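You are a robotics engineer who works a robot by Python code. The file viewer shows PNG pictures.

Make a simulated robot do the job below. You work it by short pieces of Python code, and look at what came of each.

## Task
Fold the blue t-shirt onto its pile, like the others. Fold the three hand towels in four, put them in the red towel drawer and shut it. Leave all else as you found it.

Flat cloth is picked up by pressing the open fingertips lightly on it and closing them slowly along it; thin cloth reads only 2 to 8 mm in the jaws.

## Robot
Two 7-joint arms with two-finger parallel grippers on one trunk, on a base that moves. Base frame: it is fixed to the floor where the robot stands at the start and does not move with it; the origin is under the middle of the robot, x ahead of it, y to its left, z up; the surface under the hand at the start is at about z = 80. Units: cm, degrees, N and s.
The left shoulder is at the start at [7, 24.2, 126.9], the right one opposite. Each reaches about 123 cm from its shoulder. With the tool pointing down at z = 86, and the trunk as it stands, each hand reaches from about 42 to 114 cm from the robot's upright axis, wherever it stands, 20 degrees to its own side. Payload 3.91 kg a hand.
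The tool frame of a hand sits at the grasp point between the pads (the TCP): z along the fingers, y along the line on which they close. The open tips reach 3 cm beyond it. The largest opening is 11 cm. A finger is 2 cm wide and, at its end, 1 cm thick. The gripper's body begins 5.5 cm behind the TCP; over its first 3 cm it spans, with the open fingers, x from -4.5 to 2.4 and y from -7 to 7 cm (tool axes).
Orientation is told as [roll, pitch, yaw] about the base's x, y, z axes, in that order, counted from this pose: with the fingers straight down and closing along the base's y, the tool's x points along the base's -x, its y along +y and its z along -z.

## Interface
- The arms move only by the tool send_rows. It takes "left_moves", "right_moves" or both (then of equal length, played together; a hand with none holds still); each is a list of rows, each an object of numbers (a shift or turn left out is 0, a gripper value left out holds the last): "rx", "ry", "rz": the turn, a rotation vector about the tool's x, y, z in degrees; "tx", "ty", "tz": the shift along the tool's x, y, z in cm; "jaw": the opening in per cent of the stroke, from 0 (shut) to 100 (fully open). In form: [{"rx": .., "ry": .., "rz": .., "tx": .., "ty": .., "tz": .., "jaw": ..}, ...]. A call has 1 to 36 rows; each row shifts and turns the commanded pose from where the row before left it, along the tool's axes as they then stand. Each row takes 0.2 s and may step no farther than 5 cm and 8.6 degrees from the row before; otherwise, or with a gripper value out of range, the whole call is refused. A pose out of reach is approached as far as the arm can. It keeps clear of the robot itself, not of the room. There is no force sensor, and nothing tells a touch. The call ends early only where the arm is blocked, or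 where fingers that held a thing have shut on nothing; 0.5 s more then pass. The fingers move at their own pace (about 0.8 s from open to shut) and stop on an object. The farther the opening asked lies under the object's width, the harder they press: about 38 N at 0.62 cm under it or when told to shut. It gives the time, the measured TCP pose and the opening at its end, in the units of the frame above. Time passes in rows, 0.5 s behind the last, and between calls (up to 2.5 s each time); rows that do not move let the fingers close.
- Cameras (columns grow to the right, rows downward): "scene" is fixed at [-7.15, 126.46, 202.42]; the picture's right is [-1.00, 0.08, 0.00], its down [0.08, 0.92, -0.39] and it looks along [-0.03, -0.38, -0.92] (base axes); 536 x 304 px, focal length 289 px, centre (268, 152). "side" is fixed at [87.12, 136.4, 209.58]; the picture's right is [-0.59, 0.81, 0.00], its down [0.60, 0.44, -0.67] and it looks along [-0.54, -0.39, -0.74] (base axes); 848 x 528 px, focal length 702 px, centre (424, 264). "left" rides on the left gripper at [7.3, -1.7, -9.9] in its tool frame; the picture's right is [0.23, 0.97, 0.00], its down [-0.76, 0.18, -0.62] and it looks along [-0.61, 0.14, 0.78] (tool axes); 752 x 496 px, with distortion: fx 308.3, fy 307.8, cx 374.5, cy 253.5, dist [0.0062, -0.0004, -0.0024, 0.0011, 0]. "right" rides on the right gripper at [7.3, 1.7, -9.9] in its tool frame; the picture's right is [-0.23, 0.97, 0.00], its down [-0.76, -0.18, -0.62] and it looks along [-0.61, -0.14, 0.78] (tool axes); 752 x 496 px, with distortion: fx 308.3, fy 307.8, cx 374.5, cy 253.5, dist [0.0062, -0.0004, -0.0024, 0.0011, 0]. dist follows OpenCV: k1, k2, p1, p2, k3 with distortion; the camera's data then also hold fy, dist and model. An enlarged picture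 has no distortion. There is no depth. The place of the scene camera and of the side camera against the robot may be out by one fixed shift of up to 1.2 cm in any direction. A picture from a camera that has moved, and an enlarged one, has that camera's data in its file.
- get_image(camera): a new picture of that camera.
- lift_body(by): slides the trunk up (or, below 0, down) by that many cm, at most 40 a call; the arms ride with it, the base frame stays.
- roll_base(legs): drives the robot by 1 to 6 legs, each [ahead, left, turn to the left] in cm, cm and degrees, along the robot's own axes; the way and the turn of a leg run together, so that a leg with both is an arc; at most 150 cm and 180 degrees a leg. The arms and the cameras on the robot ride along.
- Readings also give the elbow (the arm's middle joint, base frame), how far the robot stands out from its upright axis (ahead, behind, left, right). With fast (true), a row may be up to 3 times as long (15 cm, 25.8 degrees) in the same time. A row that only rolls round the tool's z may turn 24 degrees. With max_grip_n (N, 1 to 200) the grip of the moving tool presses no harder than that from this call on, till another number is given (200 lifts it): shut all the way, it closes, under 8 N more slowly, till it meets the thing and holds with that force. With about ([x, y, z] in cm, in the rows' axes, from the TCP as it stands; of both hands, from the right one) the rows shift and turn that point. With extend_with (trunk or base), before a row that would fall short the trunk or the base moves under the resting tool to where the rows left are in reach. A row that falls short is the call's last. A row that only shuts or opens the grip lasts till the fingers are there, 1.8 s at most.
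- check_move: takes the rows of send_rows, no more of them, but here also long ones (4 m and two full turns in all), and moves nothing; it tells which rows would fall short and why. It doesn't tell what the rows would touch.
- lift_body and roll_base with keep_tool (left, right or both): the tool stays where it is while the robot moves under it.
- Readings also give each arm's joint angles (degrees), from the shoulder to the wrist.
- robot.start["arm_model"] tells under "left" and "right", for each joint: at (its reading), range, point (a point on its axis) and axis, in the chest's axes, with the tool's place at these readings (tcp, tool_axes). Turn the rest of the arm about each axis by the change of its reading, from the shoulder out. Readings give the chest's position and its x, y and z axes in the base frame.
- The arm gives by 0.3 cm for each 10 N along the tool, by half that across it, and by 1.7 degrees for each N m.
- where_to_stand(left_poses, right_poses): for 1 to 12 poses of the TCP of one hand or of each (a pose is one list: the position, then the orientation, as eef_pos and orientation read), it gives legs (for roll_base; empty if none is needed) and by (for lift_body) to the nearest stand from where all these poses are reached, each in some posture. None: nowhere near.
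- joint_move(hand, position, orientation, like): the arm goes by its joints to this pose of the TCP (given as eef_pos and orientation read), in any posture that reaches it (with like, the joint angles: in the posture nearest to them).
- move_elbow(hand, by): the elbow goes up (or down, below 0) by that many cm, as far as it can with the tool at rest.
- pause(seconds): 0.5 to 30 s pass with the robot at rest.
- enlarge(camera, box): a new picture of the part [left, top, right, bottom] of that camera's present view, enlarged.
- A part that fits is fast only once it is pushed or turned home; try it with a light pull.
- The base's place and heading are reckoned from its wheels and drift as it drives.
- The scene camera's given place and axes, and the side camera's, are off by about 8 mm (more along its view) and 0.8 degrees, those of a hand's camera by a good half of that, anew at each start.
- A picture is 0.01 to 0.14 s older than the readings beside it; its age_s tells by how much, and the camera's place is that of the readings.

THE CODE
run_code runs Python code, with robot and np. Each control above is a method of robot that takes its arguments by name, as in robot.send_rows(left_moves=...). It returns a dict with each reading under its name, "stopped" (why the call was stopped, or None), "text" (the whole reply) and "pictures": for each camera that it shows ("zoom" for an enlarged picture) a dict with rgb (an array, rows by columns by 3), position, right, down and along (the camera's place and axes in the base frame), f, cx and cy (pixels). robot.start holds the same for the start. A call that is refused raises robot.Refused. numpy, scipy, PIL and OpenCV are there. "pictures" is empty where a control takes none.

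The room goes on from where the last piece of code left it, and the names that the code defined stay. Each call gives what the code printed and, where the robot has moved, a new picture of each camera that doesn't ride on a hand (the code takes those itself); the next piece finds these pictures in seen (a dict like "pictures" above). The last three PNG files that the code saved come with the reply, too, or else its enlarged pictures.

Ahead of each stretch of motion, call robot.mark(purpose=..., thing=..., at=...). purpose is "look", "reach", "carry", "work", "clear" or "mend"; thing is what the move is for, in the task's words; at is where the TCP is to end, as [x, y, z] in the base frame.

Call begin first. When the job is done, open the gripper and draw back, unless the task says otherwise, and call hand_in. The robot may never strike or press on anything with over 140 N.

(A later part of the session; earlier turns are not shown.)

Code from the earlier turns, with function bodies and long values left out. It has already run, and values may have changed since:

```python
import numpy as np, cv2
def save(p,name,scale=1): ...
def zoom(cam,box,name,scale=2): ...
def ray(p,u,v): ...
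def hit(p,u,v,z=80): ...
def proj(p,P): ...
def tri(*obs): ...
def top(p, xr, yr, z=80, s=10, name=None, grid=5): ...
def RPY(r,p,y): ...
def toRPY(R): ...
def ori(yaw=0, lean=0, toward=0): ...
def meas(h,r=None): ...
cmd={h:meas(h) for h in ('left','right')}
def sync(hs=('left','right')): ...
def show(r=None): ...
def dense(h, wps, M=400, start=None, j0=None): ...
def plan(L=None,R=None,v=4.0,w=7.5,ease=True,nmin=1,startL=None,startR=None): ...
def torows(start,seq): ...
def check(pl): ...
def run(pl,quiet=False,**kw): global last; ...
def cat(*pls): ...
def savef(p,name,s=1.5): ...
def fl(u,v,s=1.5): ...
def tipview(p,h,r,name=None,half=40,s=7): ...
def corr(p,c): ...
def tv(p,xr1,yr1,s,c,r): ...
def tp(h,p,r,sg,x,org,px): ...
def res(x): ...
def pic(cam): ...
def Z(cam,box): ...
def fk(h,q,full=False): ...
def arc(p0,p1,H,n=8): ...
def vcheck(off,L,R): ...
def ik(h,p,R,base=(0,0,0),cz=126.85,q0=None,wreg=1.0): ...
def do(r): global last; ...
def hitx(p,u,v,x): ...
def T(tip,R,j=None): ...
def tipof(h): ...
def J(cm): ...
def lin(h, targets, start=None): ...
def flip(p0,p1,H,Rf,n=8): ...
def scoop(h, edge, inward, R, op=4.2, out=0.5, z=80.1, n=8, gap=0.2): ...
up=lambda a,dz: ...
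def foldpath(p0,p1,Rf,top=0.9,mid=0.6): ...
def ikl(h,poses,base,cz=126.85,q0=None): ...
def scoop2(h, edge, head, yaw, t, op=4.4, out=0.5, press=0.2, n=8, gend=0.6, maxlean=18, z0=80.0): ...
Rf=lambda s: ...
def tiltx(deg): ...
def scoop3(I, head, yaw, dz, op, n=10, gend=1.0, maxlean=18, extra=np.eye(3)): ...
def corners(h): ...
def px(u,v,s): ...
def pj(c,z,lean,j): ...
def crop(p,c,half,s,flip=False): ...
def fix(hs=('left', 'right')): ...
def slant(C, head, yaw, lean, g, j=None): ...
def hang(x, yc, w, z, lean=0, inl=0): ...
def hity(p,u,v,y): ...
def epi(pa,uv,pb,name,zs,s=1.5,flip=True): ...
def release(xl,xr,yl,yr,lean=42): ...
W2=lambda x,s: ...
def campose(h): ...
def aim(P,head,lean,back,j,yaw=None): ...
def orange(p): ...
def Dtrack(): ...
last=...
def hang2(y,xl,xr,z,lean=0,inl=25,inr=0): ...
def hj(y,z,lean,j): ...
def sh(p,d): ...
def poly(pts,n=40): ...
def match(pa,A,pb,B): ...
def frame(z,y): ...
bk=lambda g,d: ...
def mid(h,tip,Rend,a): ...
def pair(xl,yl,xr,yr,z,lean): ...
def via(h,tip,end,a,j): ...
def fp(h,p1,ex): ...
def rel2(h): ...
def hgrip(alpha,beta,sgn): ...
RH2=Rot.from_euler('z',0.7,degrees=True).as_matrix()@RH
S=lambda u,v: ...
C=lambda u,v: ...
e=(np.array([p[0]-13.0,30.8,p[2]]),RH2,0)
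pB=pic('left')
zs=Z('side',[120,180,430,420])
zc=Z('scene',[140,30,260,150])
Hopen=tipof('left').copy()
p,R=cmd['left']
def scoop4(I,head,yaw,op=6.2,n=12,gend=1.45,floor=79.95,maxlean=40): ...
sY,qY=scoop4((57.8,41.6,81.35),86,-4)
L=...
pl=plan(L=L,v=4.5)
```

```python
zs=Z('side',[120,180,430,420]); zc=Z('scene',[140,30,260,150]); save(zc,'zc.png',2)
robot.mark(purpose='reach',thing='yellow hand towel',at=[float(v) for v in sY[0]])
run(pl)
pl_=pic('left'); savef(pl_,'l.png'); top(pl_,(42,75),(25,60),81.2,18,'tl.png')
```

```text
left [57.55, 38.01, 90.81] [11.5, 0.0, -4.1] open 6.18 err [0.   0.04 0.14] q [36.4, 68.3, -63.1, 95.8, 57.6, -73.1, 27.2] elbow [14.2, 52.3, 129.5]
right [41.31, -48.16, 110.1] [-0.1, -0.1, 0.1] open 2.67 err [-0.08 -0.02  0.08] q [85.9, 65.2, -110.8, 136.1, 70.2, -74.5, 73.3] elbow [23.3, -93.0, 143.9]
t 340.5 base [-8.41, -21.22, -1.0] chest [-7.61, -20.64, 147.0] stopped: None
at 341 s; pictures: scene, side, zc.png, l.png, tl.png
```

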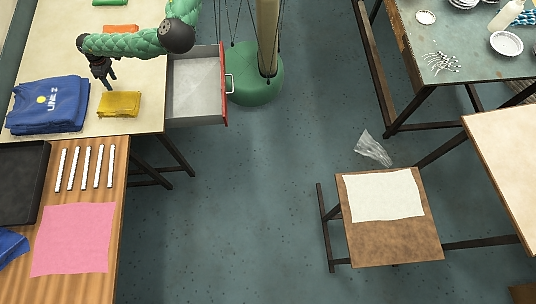

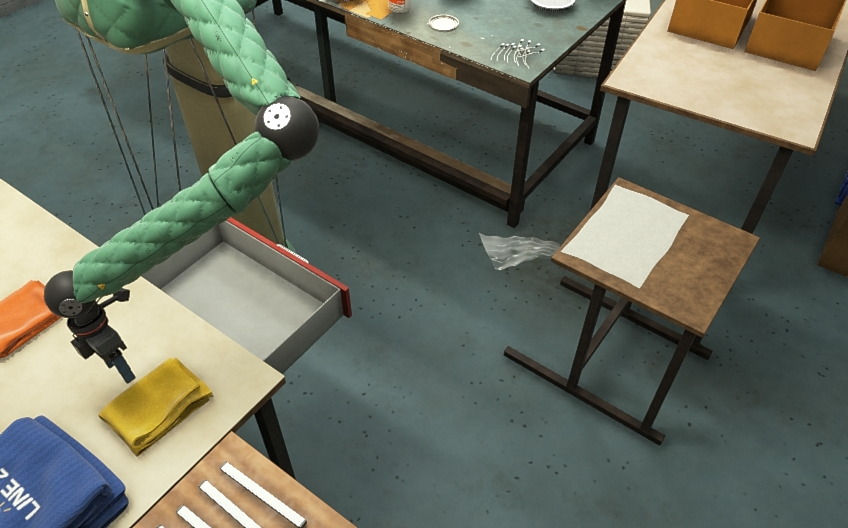

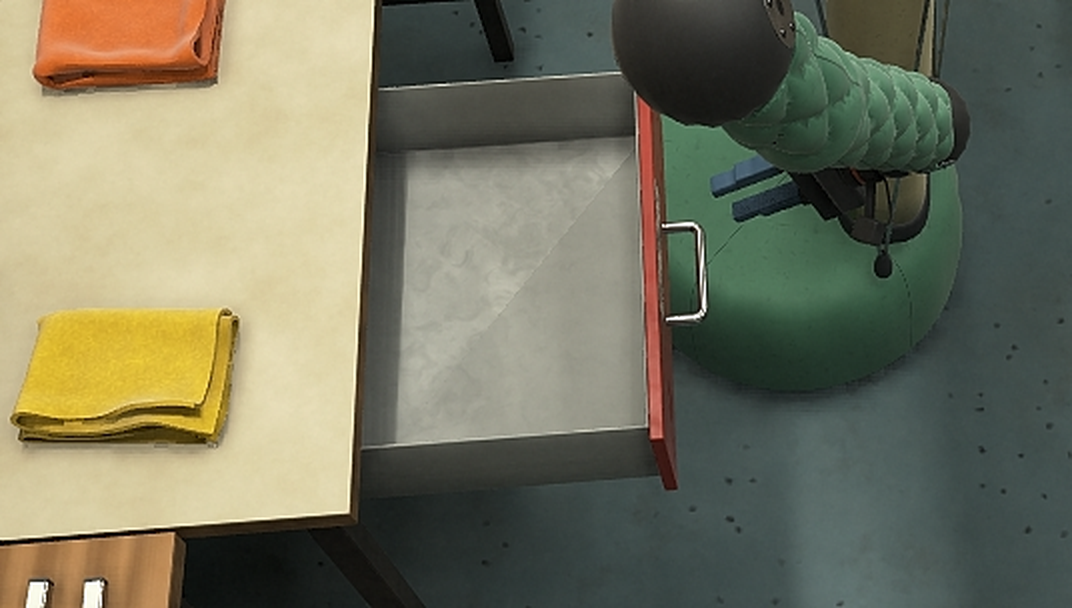

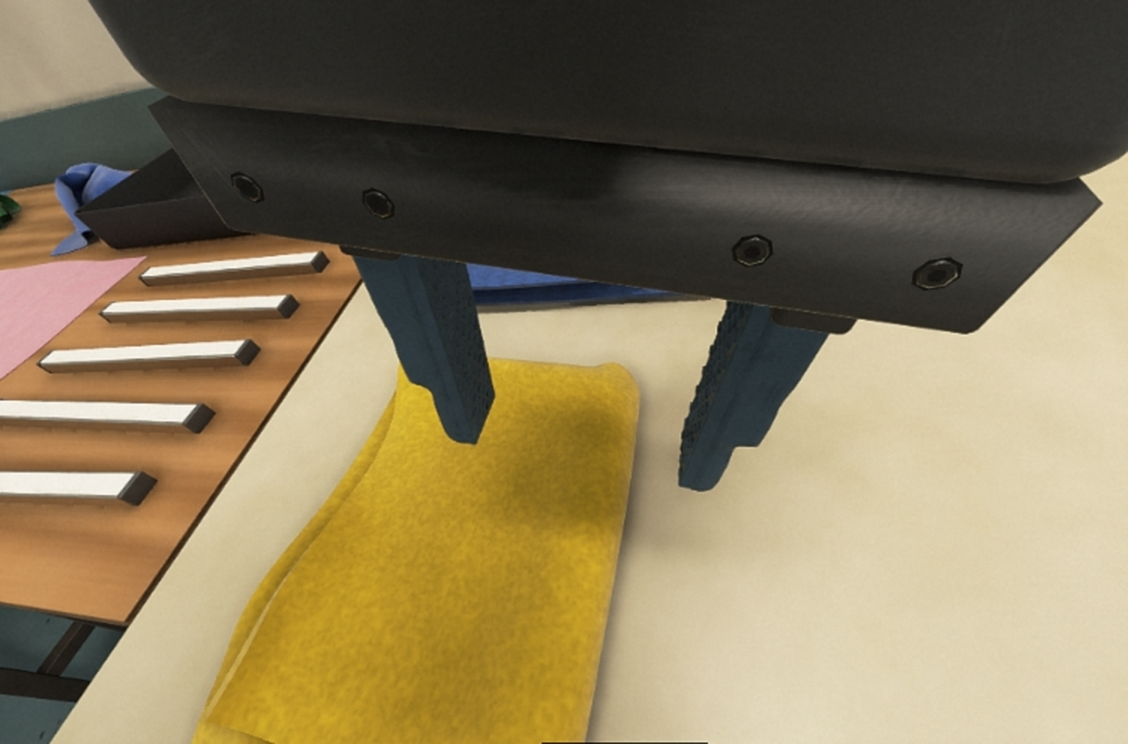

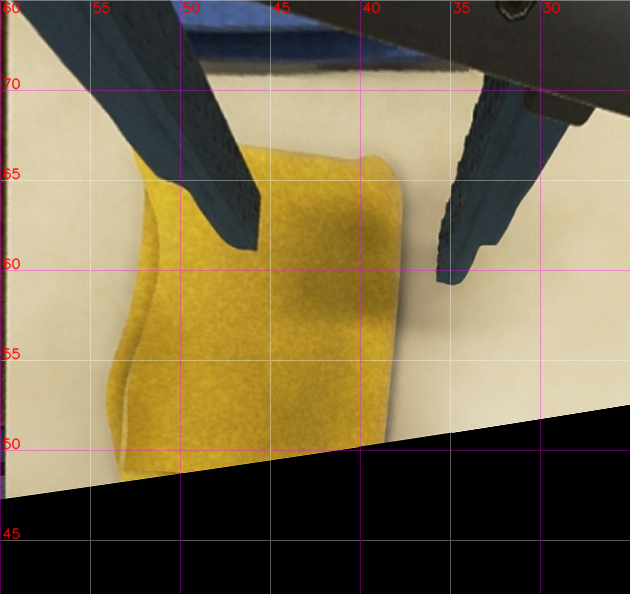

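```python
sY,qY=scoop4((57.2,41.9,81.35),86,-4)
pl={'left':lin('left',[(up(sY,2.0),2),(sY,2)])+qY}
c=check(pl)
run(pl)
zl=Z('left',[200,40,520,290]); savef(zl,'zl.png',1.4)
zs=Z('side',[70,330,250,480]); save(zs,'zs.png',1.3)
print(tipof('left'))
```

```text
18 rows; every row is in reach
left [57.04, 39.4, 83.48] [38.6, -0.2, -4.1] open 1.41 err [ 0.01 -0.07  0.23] q [36.3, 60.7, -71.4, 90.9, 29.4, -84.0, 39.8] elbow [17.6, 48.6, 123.9]
right [41.39, -48.22, 110.04] [-0.1, 0.0, 0.1] open 2.67 err [ 0.   -0.08  0.02] q [86.0, 65.2, -110.8, 136.1, 70.3, -74.6, 73.2] elbow [23.4, -93.0, 143.9]
t 344.3 base [-8.41, -21.22, -1.0] chest [-7.59, -20.74, 146.91] stopped: None
[57.18 41.27 81.14]
at 344 s; pictures: scene, side, zl.png, zs.png
```

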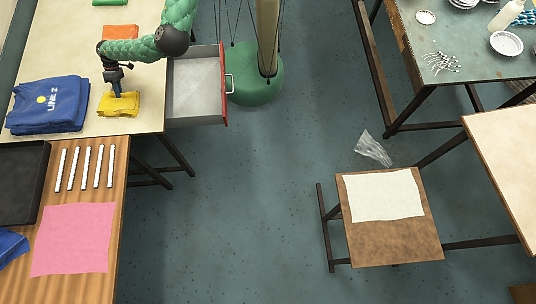

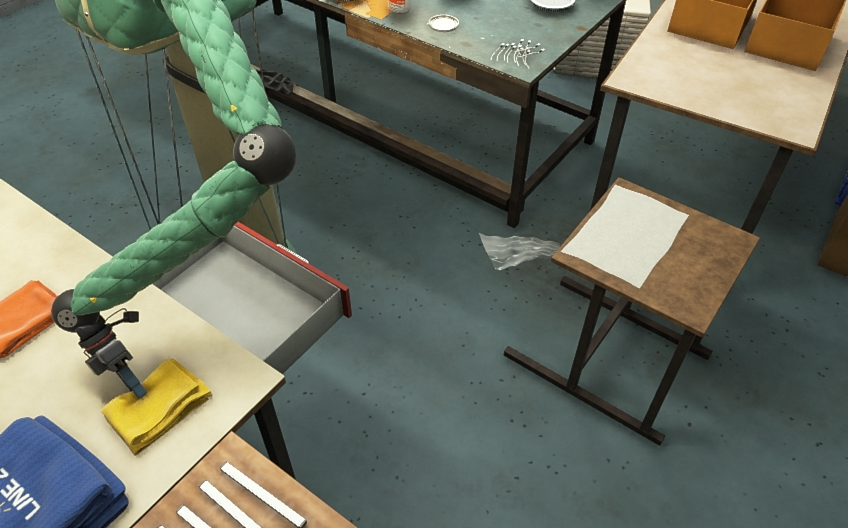

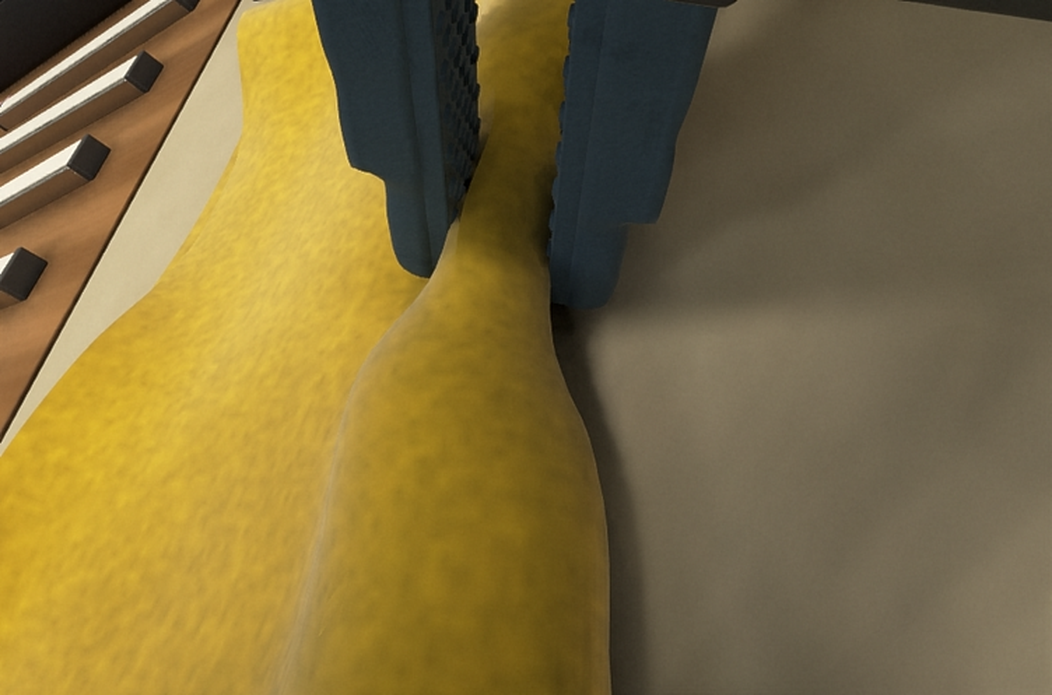

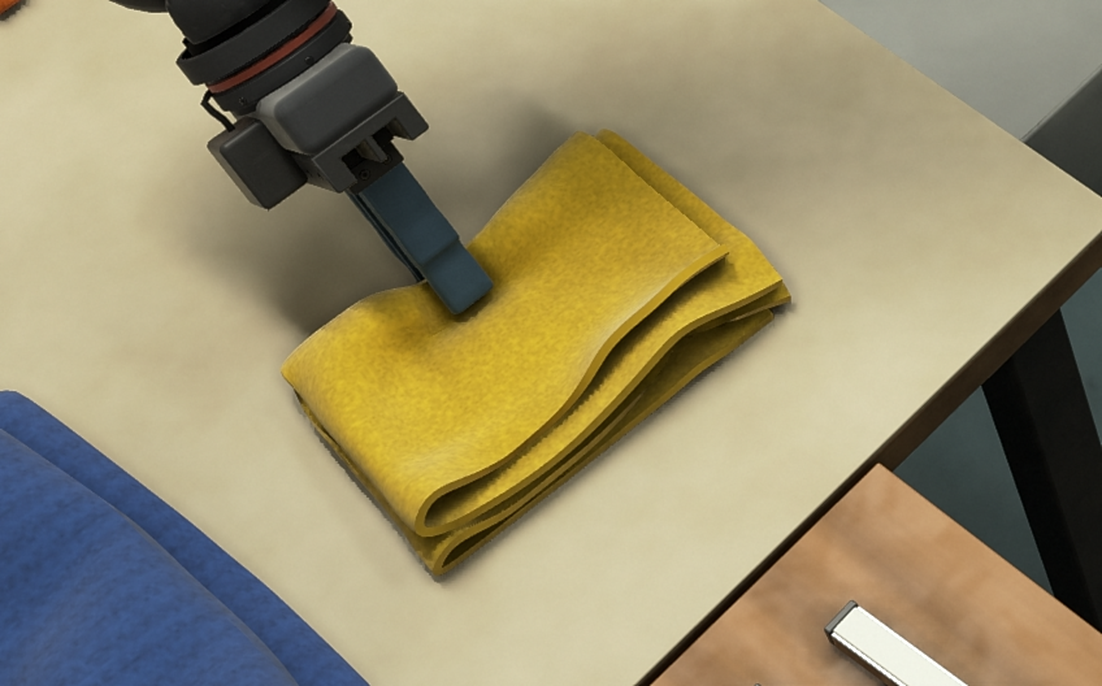

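```python
Ry=ori(0,38,90)
L=[T((57.3,42.5,87),cmd['left'][1],0),T((55,44.5,95),ori(-3,38,87),0),T((44,45,97),Ry,0),T((28,45,95.5),Ry,0),T((22,45,87),Ry,0)]
pl=plan(L=L,v=3.2)
c=check(pl)
if 'every row' in c['text']:
    robot.mark(purpose='carry',thing='yellow hand towel',at=[float(v) for v in T((22,35.5,67.7),Ry)[0]])
    run(pl)
    pl_=pic('left'); savef(pl_,'l.png')
    zs=Z('side',[120,180,430,420]); save(zs,'zs.png',1.3)
    zc=Z('scene',[140,30,260,150]); save(zc,'zc.png',2)
```

```text
18 rows; every row is in reach
left [21.99, 43.13, 89.47] [38.1, 0.0, -0.1] open 1.38 err [-0.01 -0.02  0.11] q [16.9, 88.5, -78.7, 123.9, 22.1, -78.1, 67.3] elbow [1.4, 57.3, 142.4]
right [41.38, -48.17, 110.05] [-0.1, 0.0, 0.1] open 2.67 err [-0.01 -0.03  0.03] q [85.9, 65.1, -110.8, 135.8, 70.4, -74.4, 73.0] elbow [23.4, -93.0, 143.9]
t 348.5 base [-8.41, -21.22, -1.0] chest [-7.83, -20.62, 146.99] stopped: None
at 349 s; pictures: scene, side, l.png, zs.png, zc.png
```

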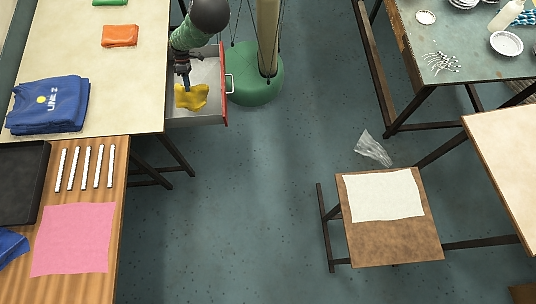

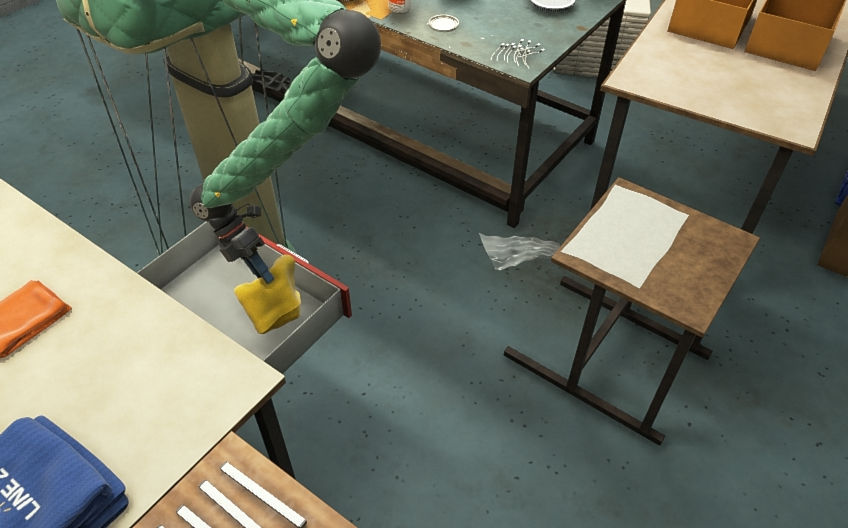

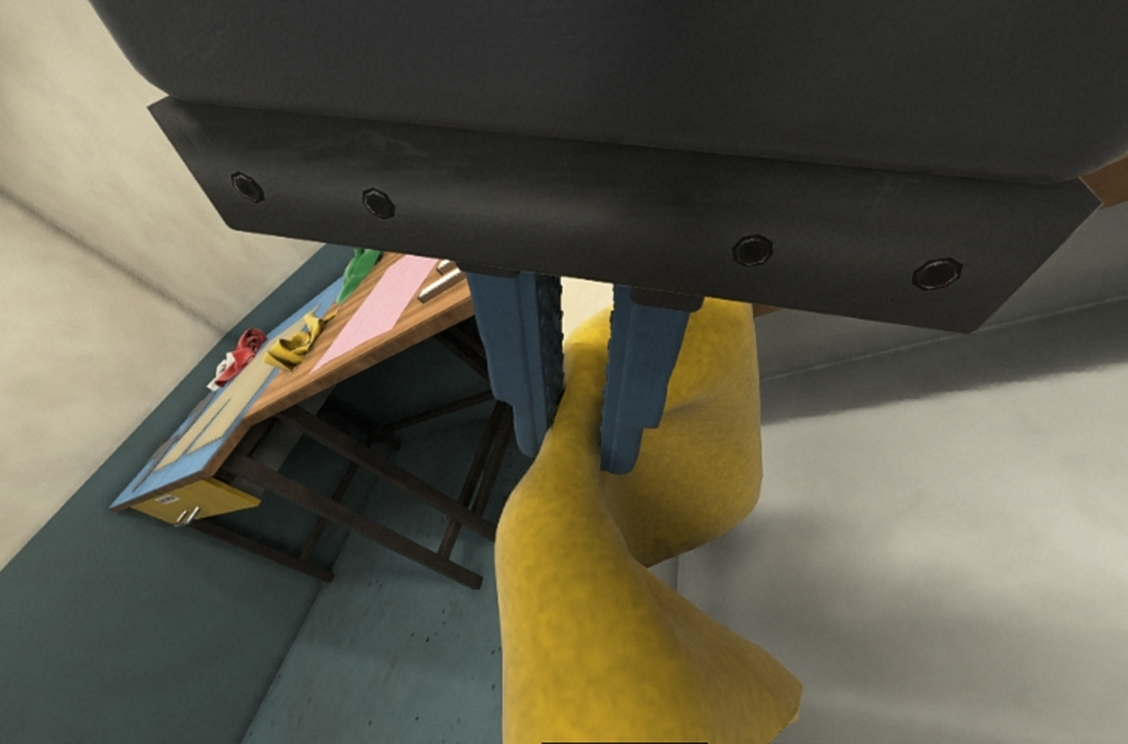

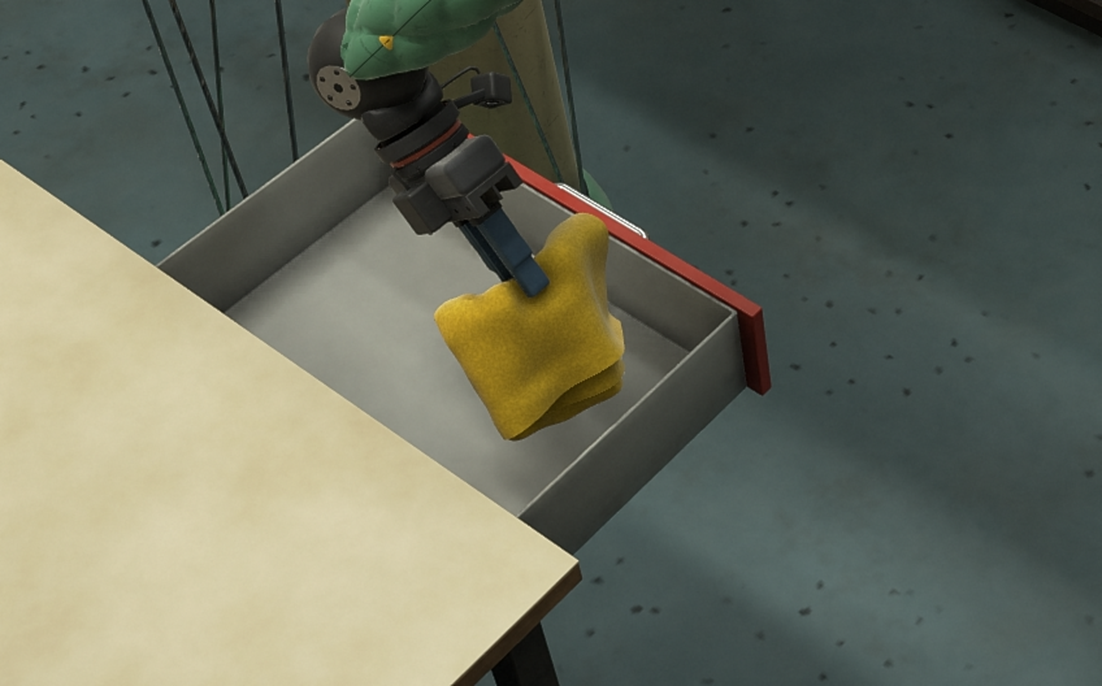

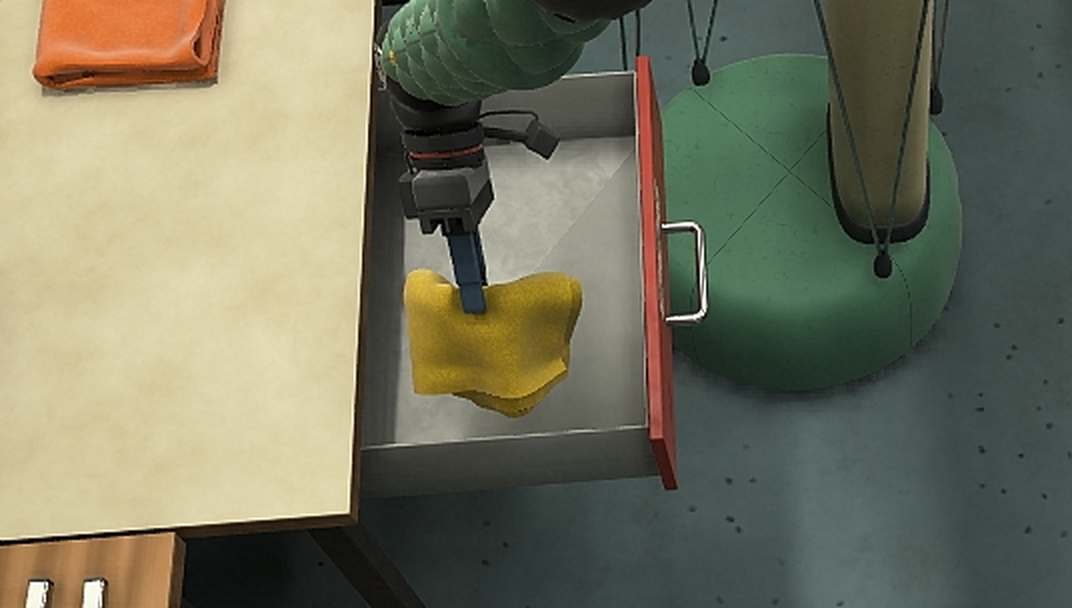

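```python
zs2=Z('side',[215,235,335,345]); save(zs2,'zs.png',1.3)
zc2=Z('scene',[165,70,220,120]); save(zc2,'zc.png',2)
zl=Z('left',[170,0,480,320]); savef(zl,'zl.png',1.4)
print('floor corner', hitx(zs,*px(403,175,1.3),8.5), 'rim', tri((zs,*px(736,313,1.3)),(zc,*px(646,427,2))))
```

```text
floor corner [ 8.5   8.25 65.56] rim (array([ 8.59, 53.24, 76.3 ]), [0.02, 0.02])
at 349 s; pictures: zs.png, zc.png, zl.png
```

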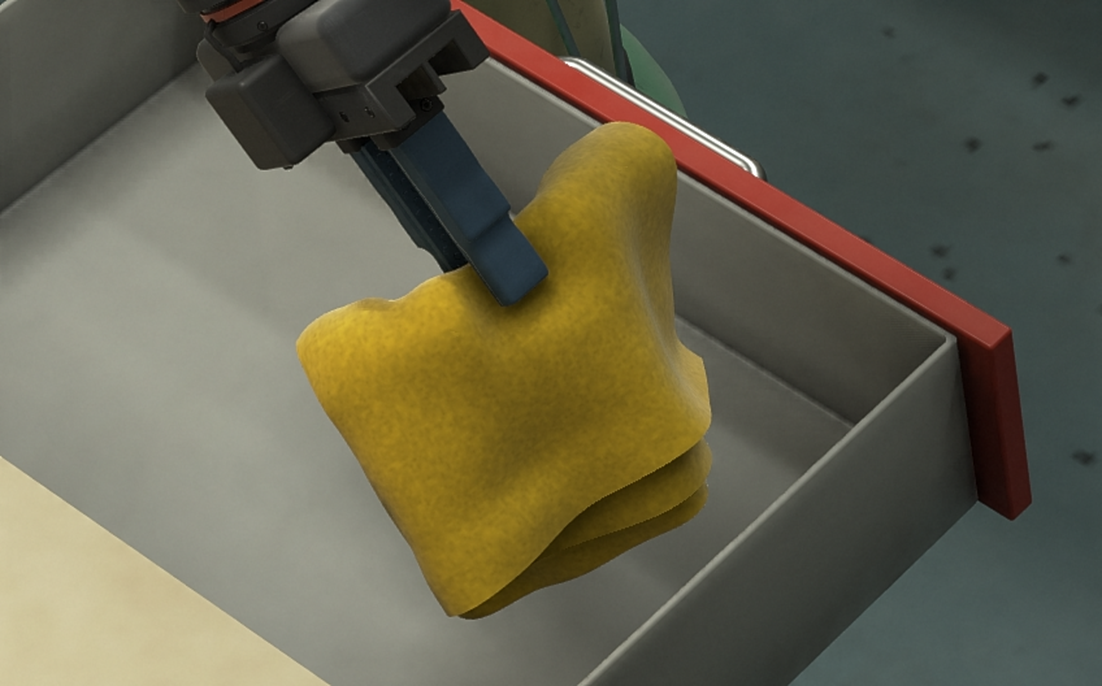

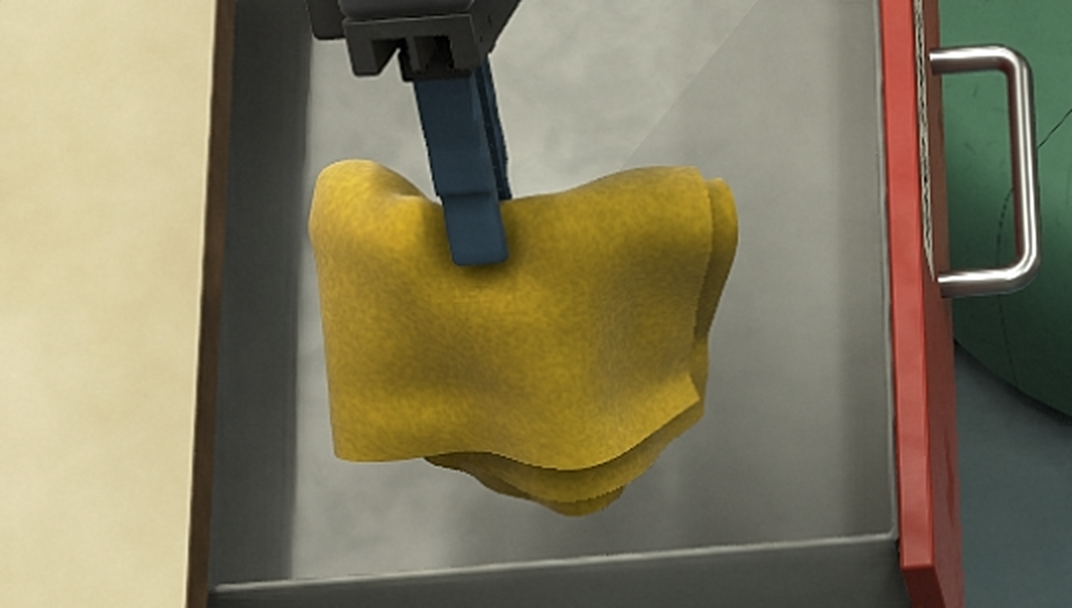

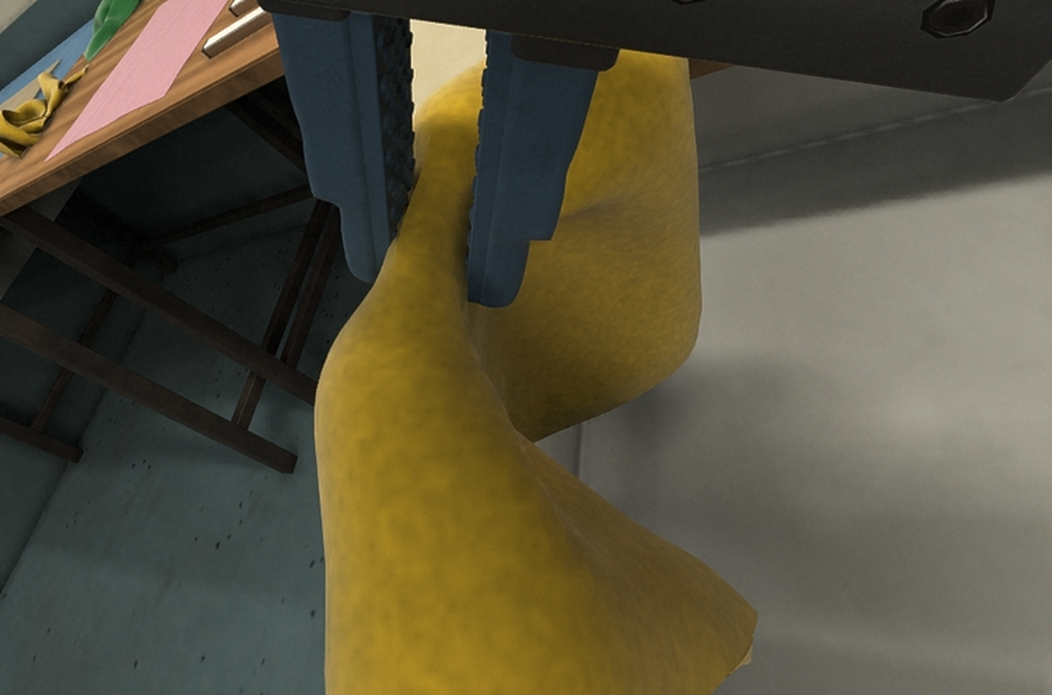

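```python
S=lambda u,v:(zs2,*px(u,v,1.3)); C=lambda u,v:(zc2,*px(u,v,2))
ft,e=tri(S(527,290),C(480,264)); p,R=meas('left'); true=p+R@np.array([0,last['left_opening']/2+0.7,3]); print(ft,e,true); off=true-ft; print('off',off)
for n,a,b in [('far corner top',(452,615),(338,458)),('near corner top',(700,358),(699,402)),('lowest',(690,520),(575,516)),('2nd lowest',(695,492),(570,501)),('top lowest',(690,447),(565,468)),('spine far',(298,345),(312,205)),('spine near',(640,125),(697,168))]:
    X,e=tri(S(*a),C(*b)); print(n,np.round(X+off,1),e)
print('floor',hitx(zs,*px(403,175,1.3),8.5)+off)
```

```text
[22.66 46.14 87.39] [0.06, 0.06] [22.   46.07 87.97]
off [-0.67 -0.07  0.57]
far corner top [30.1 48.3 78.6] [0.16, 0.16]
near corner top [15.4 46.9 78.3] [0.09, 0.09]
lowest [20.8 51.1 76.9] [0.01, 0.01]
2nd lowest [20.6 51.5 78.8] [0.0, 0.0]
top lowest [20.3 51.3 81. ] [0.0, 0.0]
spine far [28.8 41.8 87.6] [0.66, 0.66]
spine near [13.5 43.1 88.2] [0.46, 0.46]
floor [ 7.83  8.18 66.13]
at 349 s; pictures: none, as the robot has not moved
```

```python
def lay(x,y,z,lean,hd=90,yaw=0): return T((x,y,z),ori(yaw,lean,hd),0)
L=[lay(22,48,82.5,15),lay(22,48.8,79.3,6),lay(22,45,77.2,12),lay(22,39.6,73.3,28),lay(22,35.6,67.5,38)]
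pl=plan(L=L,v=2.0)
c=check(pl)
if 'every row' in c['text']:
    run(pl)
    pl_=pic('left'); savef(pl_,'l.png')
    zs2=Z('side',[170,230,340,370]); save(zs2,'zs.png',1.3)
    zc2=Z('scene',[160,60,230,130]); save(zc2,'zc.png',2)
```

```text
16 rows; every row is in reach
left [22.02, 33.7, 70.1] [38.3, 0.1, 0.1] open 1.32 err [ 0.02 -0.05  0.24] q [17.0, 66.1, -86.0, 106.2, 15.4, -80.9, 73.7] elbow [6.8, 51.3, 123.0]
right [41.37, -48.23, 110.04] [-0.1, -0.1, 0.1] open 2.67 err [-0.02 -0.09  0.02] q [85.9, 65.1, -110.8, 135.8, 70.3, -74.5, 73.1] elbow [23.5, -92.91, 143.9]
t 353.0 base [-8.41, -21.22, -1.0] chest [-7.81, -20.74, 147.0] stopped: None
at 353 s; pictures: scene, side, l.png, zs.png, zc.png
```

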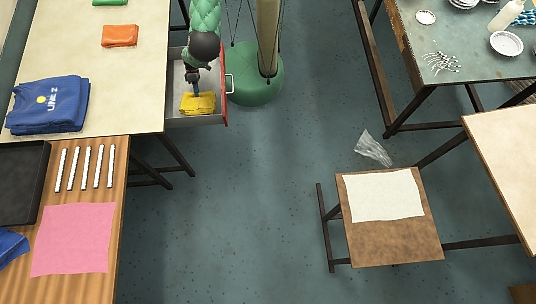

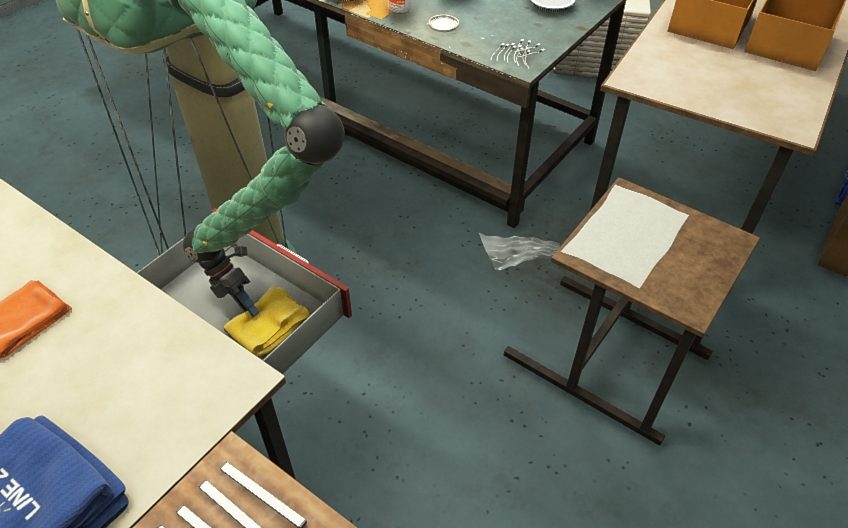

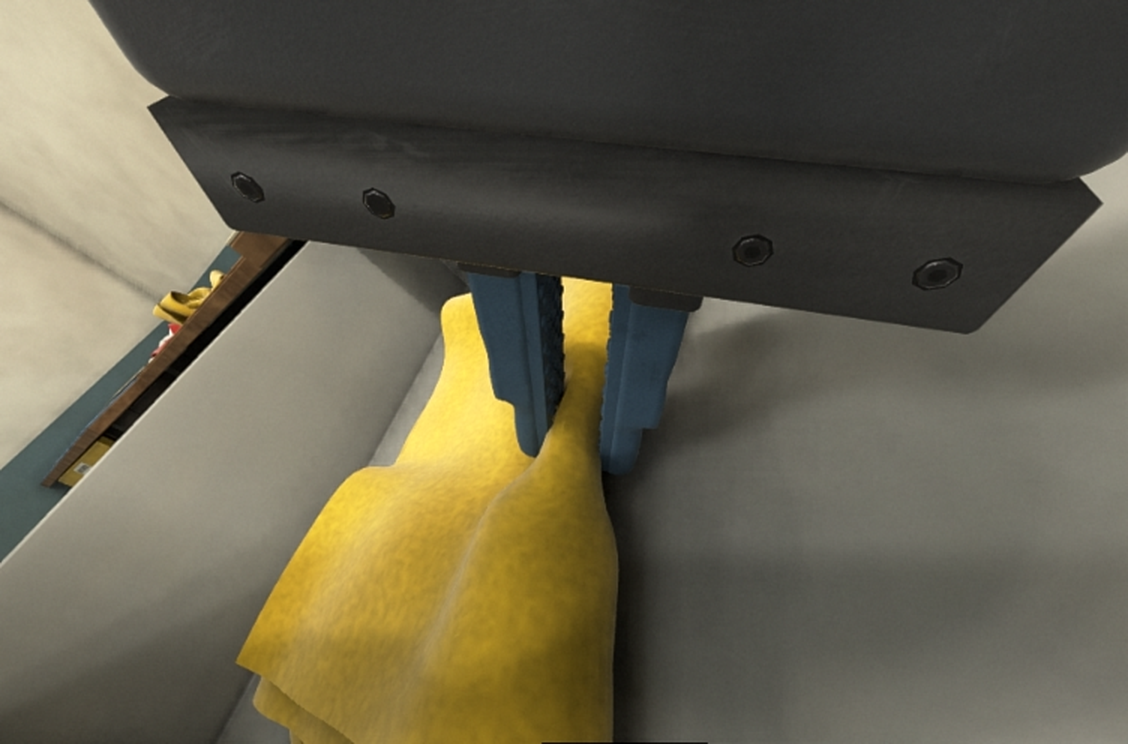

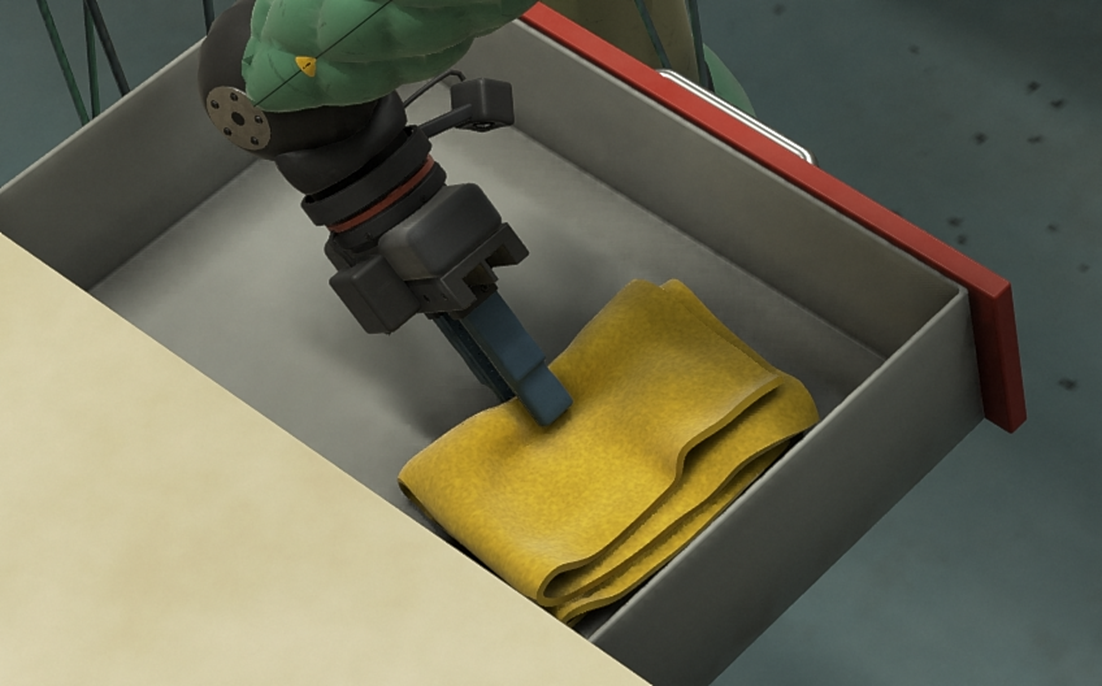

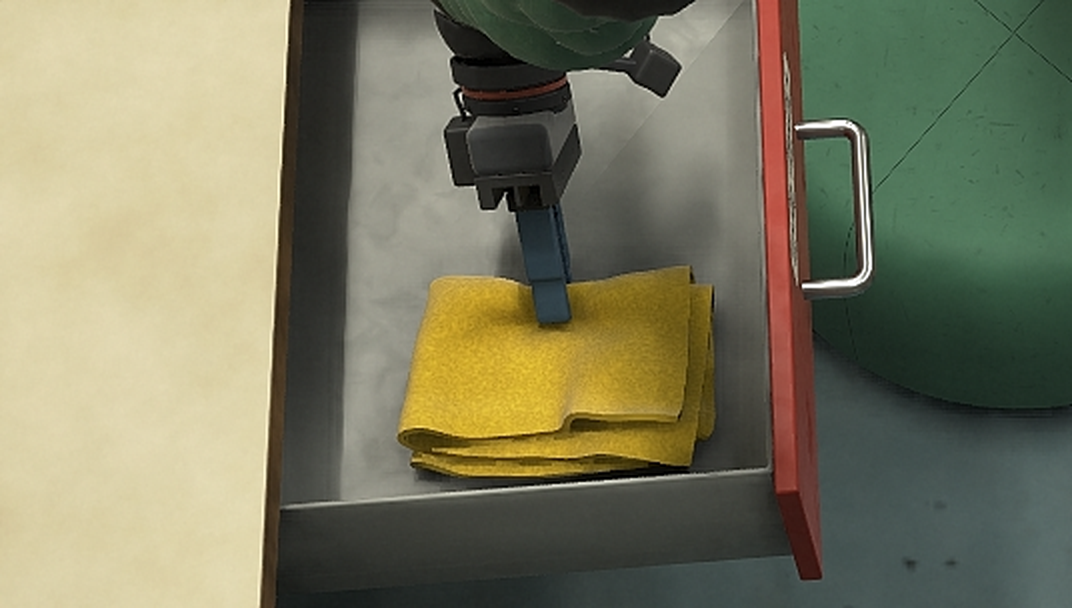

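```python
zc2=Z('scene',[190,86,224,120]); save(zc2,'zc.png',2.2)
zs2=Z('side',[265,280,320,335]); save(zs2,'zs.png',1.4)
zl=Z('left',[430,0,650,200]); savef(zl,'zl.png',1.4)
```

```text
at 353 s; pictures: zc.png, zs.png, zl.png
```

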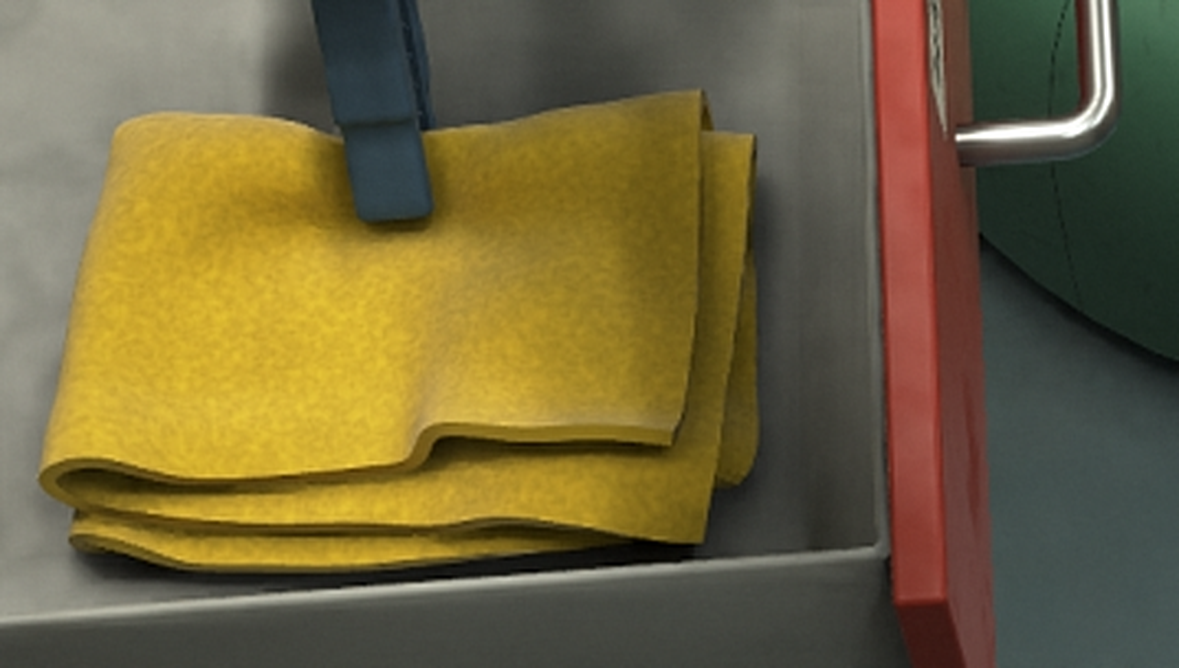

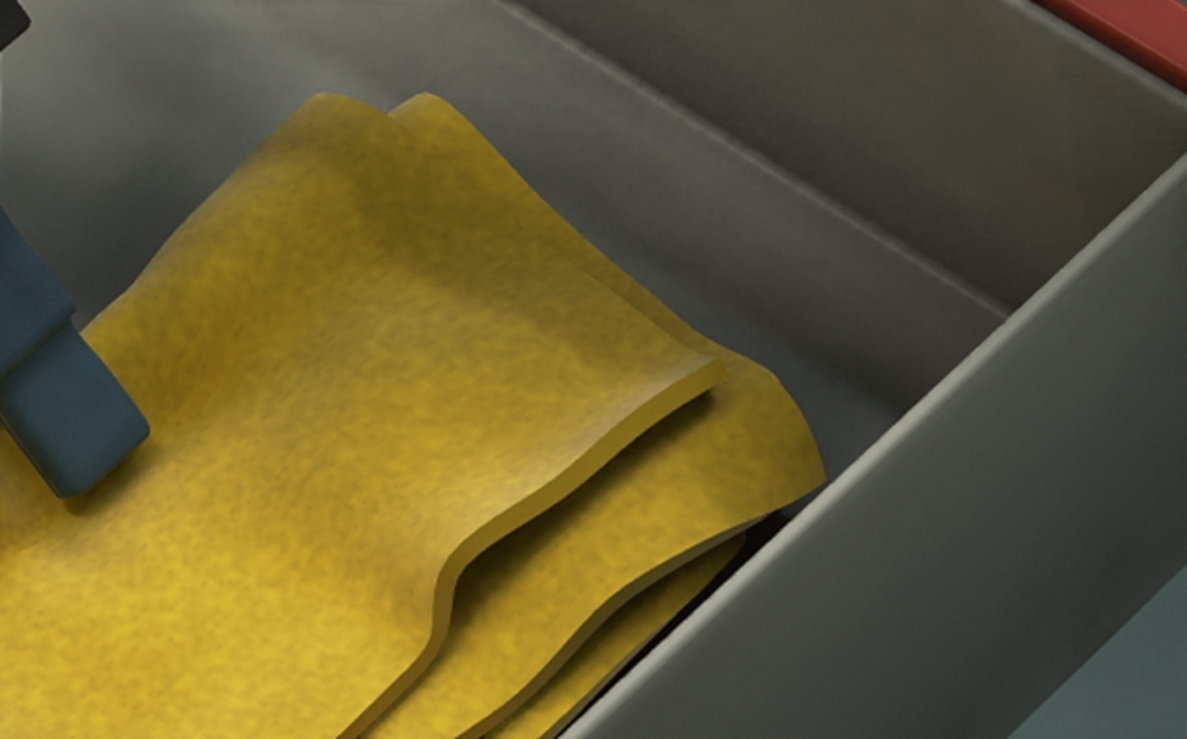

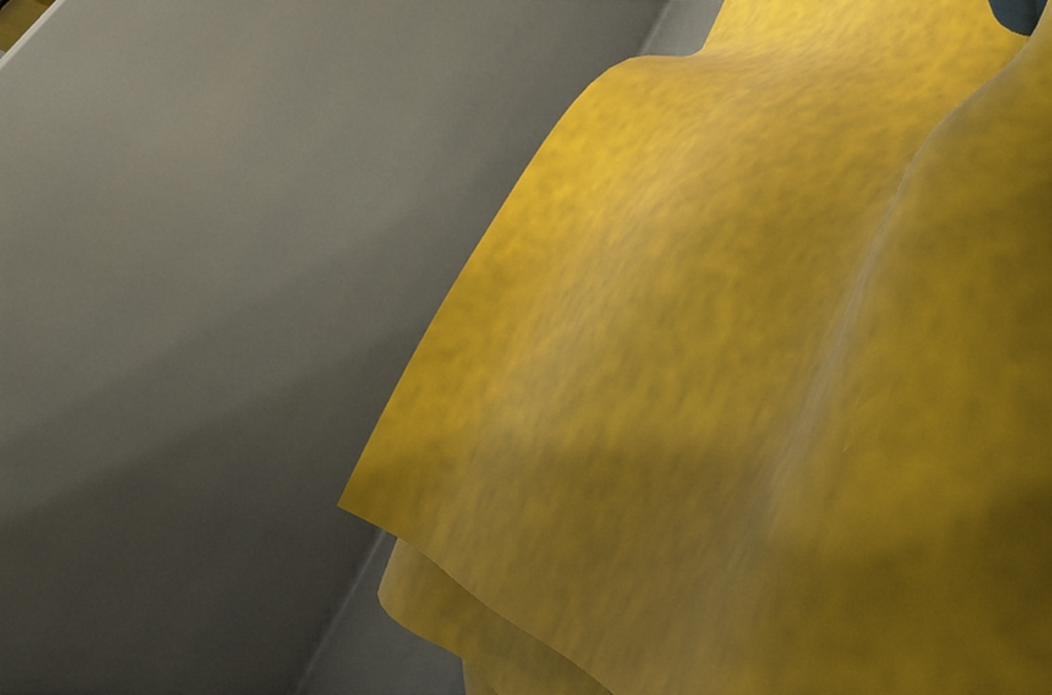

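```python
S=lambda u,v:(zs2,*px(u,v,1.4)); C=lambda u,v:(zc2,*px(u,v,2.2))
ft,e=tri(S(106,465),C(395,219)); p,R=meas('left'); true=p+R@np.array([0,last['left_opening']/2+0.7,3]); off=true-ft; print(off,e)
for n,a,b in [('top corner',(718,372),(672,435)),('2nd corner',(825,482),(705,540)),('kink',(450,560),(425,432)),('spine near outer',(320,95),(700,92)),('spine near inner',(425,95),(753,135))]:
    X,e=tri(S(*a),C(*b)); print(n,np.round(X+off,1),e)
for z in (67,68,69): print(z,'3rd',np.round(hit(*C(738,483),z-off[2])+off,1),'bottom edge mid',np.round(hit(*C(300,568),z-off[2])+off,1))
```

```text
[-0.64  0.07  0.7 ] [0.04, 0.04]
top corner [14.2 45.2 70.1] [0.05, 0.05]
2nd corner [13.8 47.2 67.8] [0.05, 0.05]
kink [20.7 44.8 70.7] [0.04, 0.04]
spine near outer [13.4 33.8 69.3] [0.04, 0.04]
spine near inner [12.  35.2 69. ] [0.07, 0.07]
67 3rd [12.9 45.  67. ] bottom edge mid [24.9 46.6 67. ]
68 3rd [12.8 45.6 68. ] bottom edge mid [24.7 47.2 68. ]
69 3rd [12.6 46.1 69. ] bottom edge mid [24.4 47.8 69. ]
at 353 s; pictures: none, as the robot has not moved
```

```python
L=[lay(22,41,76,38),lay(22,46,86,30),lay(22,52.5,92,18),lay(22,58,90.5,10),lay(22,58,85.5,8)]
pl=plan(L=L,v=3.2)
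c=check(pl)
if 'every row' in c['text']:
    robot.mark(purpose='mend',thing='yellow hand towel',at=[float(v) for v in T((22,36.5,67.9),Ry)[0]])
    run(pl)
    pl_=pic('left'); savef(pl_,'l.png')
    zs2=Z('side',[230,260,380,390]); save(zs2,'zs.png',1.3)
    zc2=Z('scene',[160,80,230,140]); save(zc2,'zc.png',2)
```

```text
15 rows; every row is in reach
left [22.02, 57.5, 88.51] [8.1, 0.0, 0.3] open 1.38 err [ 0.02 -0.08  0.04] q [19.5, 99.0, -81.4, 106.1, 62.7, -31.5, 29.3] elbow [-1.9, 57.4, 151.9]
right [41.38, -48.16, 110.06] [-0.1, 0.0, 0.1] open 2.67 err [-0.01 -0.02  0.04] q [85.9, 65.2, -110.8, 135.7, 70.3, -74.3, 72.9] elbow [23.4, -93.0, 143.9]
t 357.3 base [-8.41, -21.22, -1.0] chest [-7.85, -20.5, 147.05] stopped: None
at 358 s; pictures: scene, side, l.png, zs.png, zc.png
```

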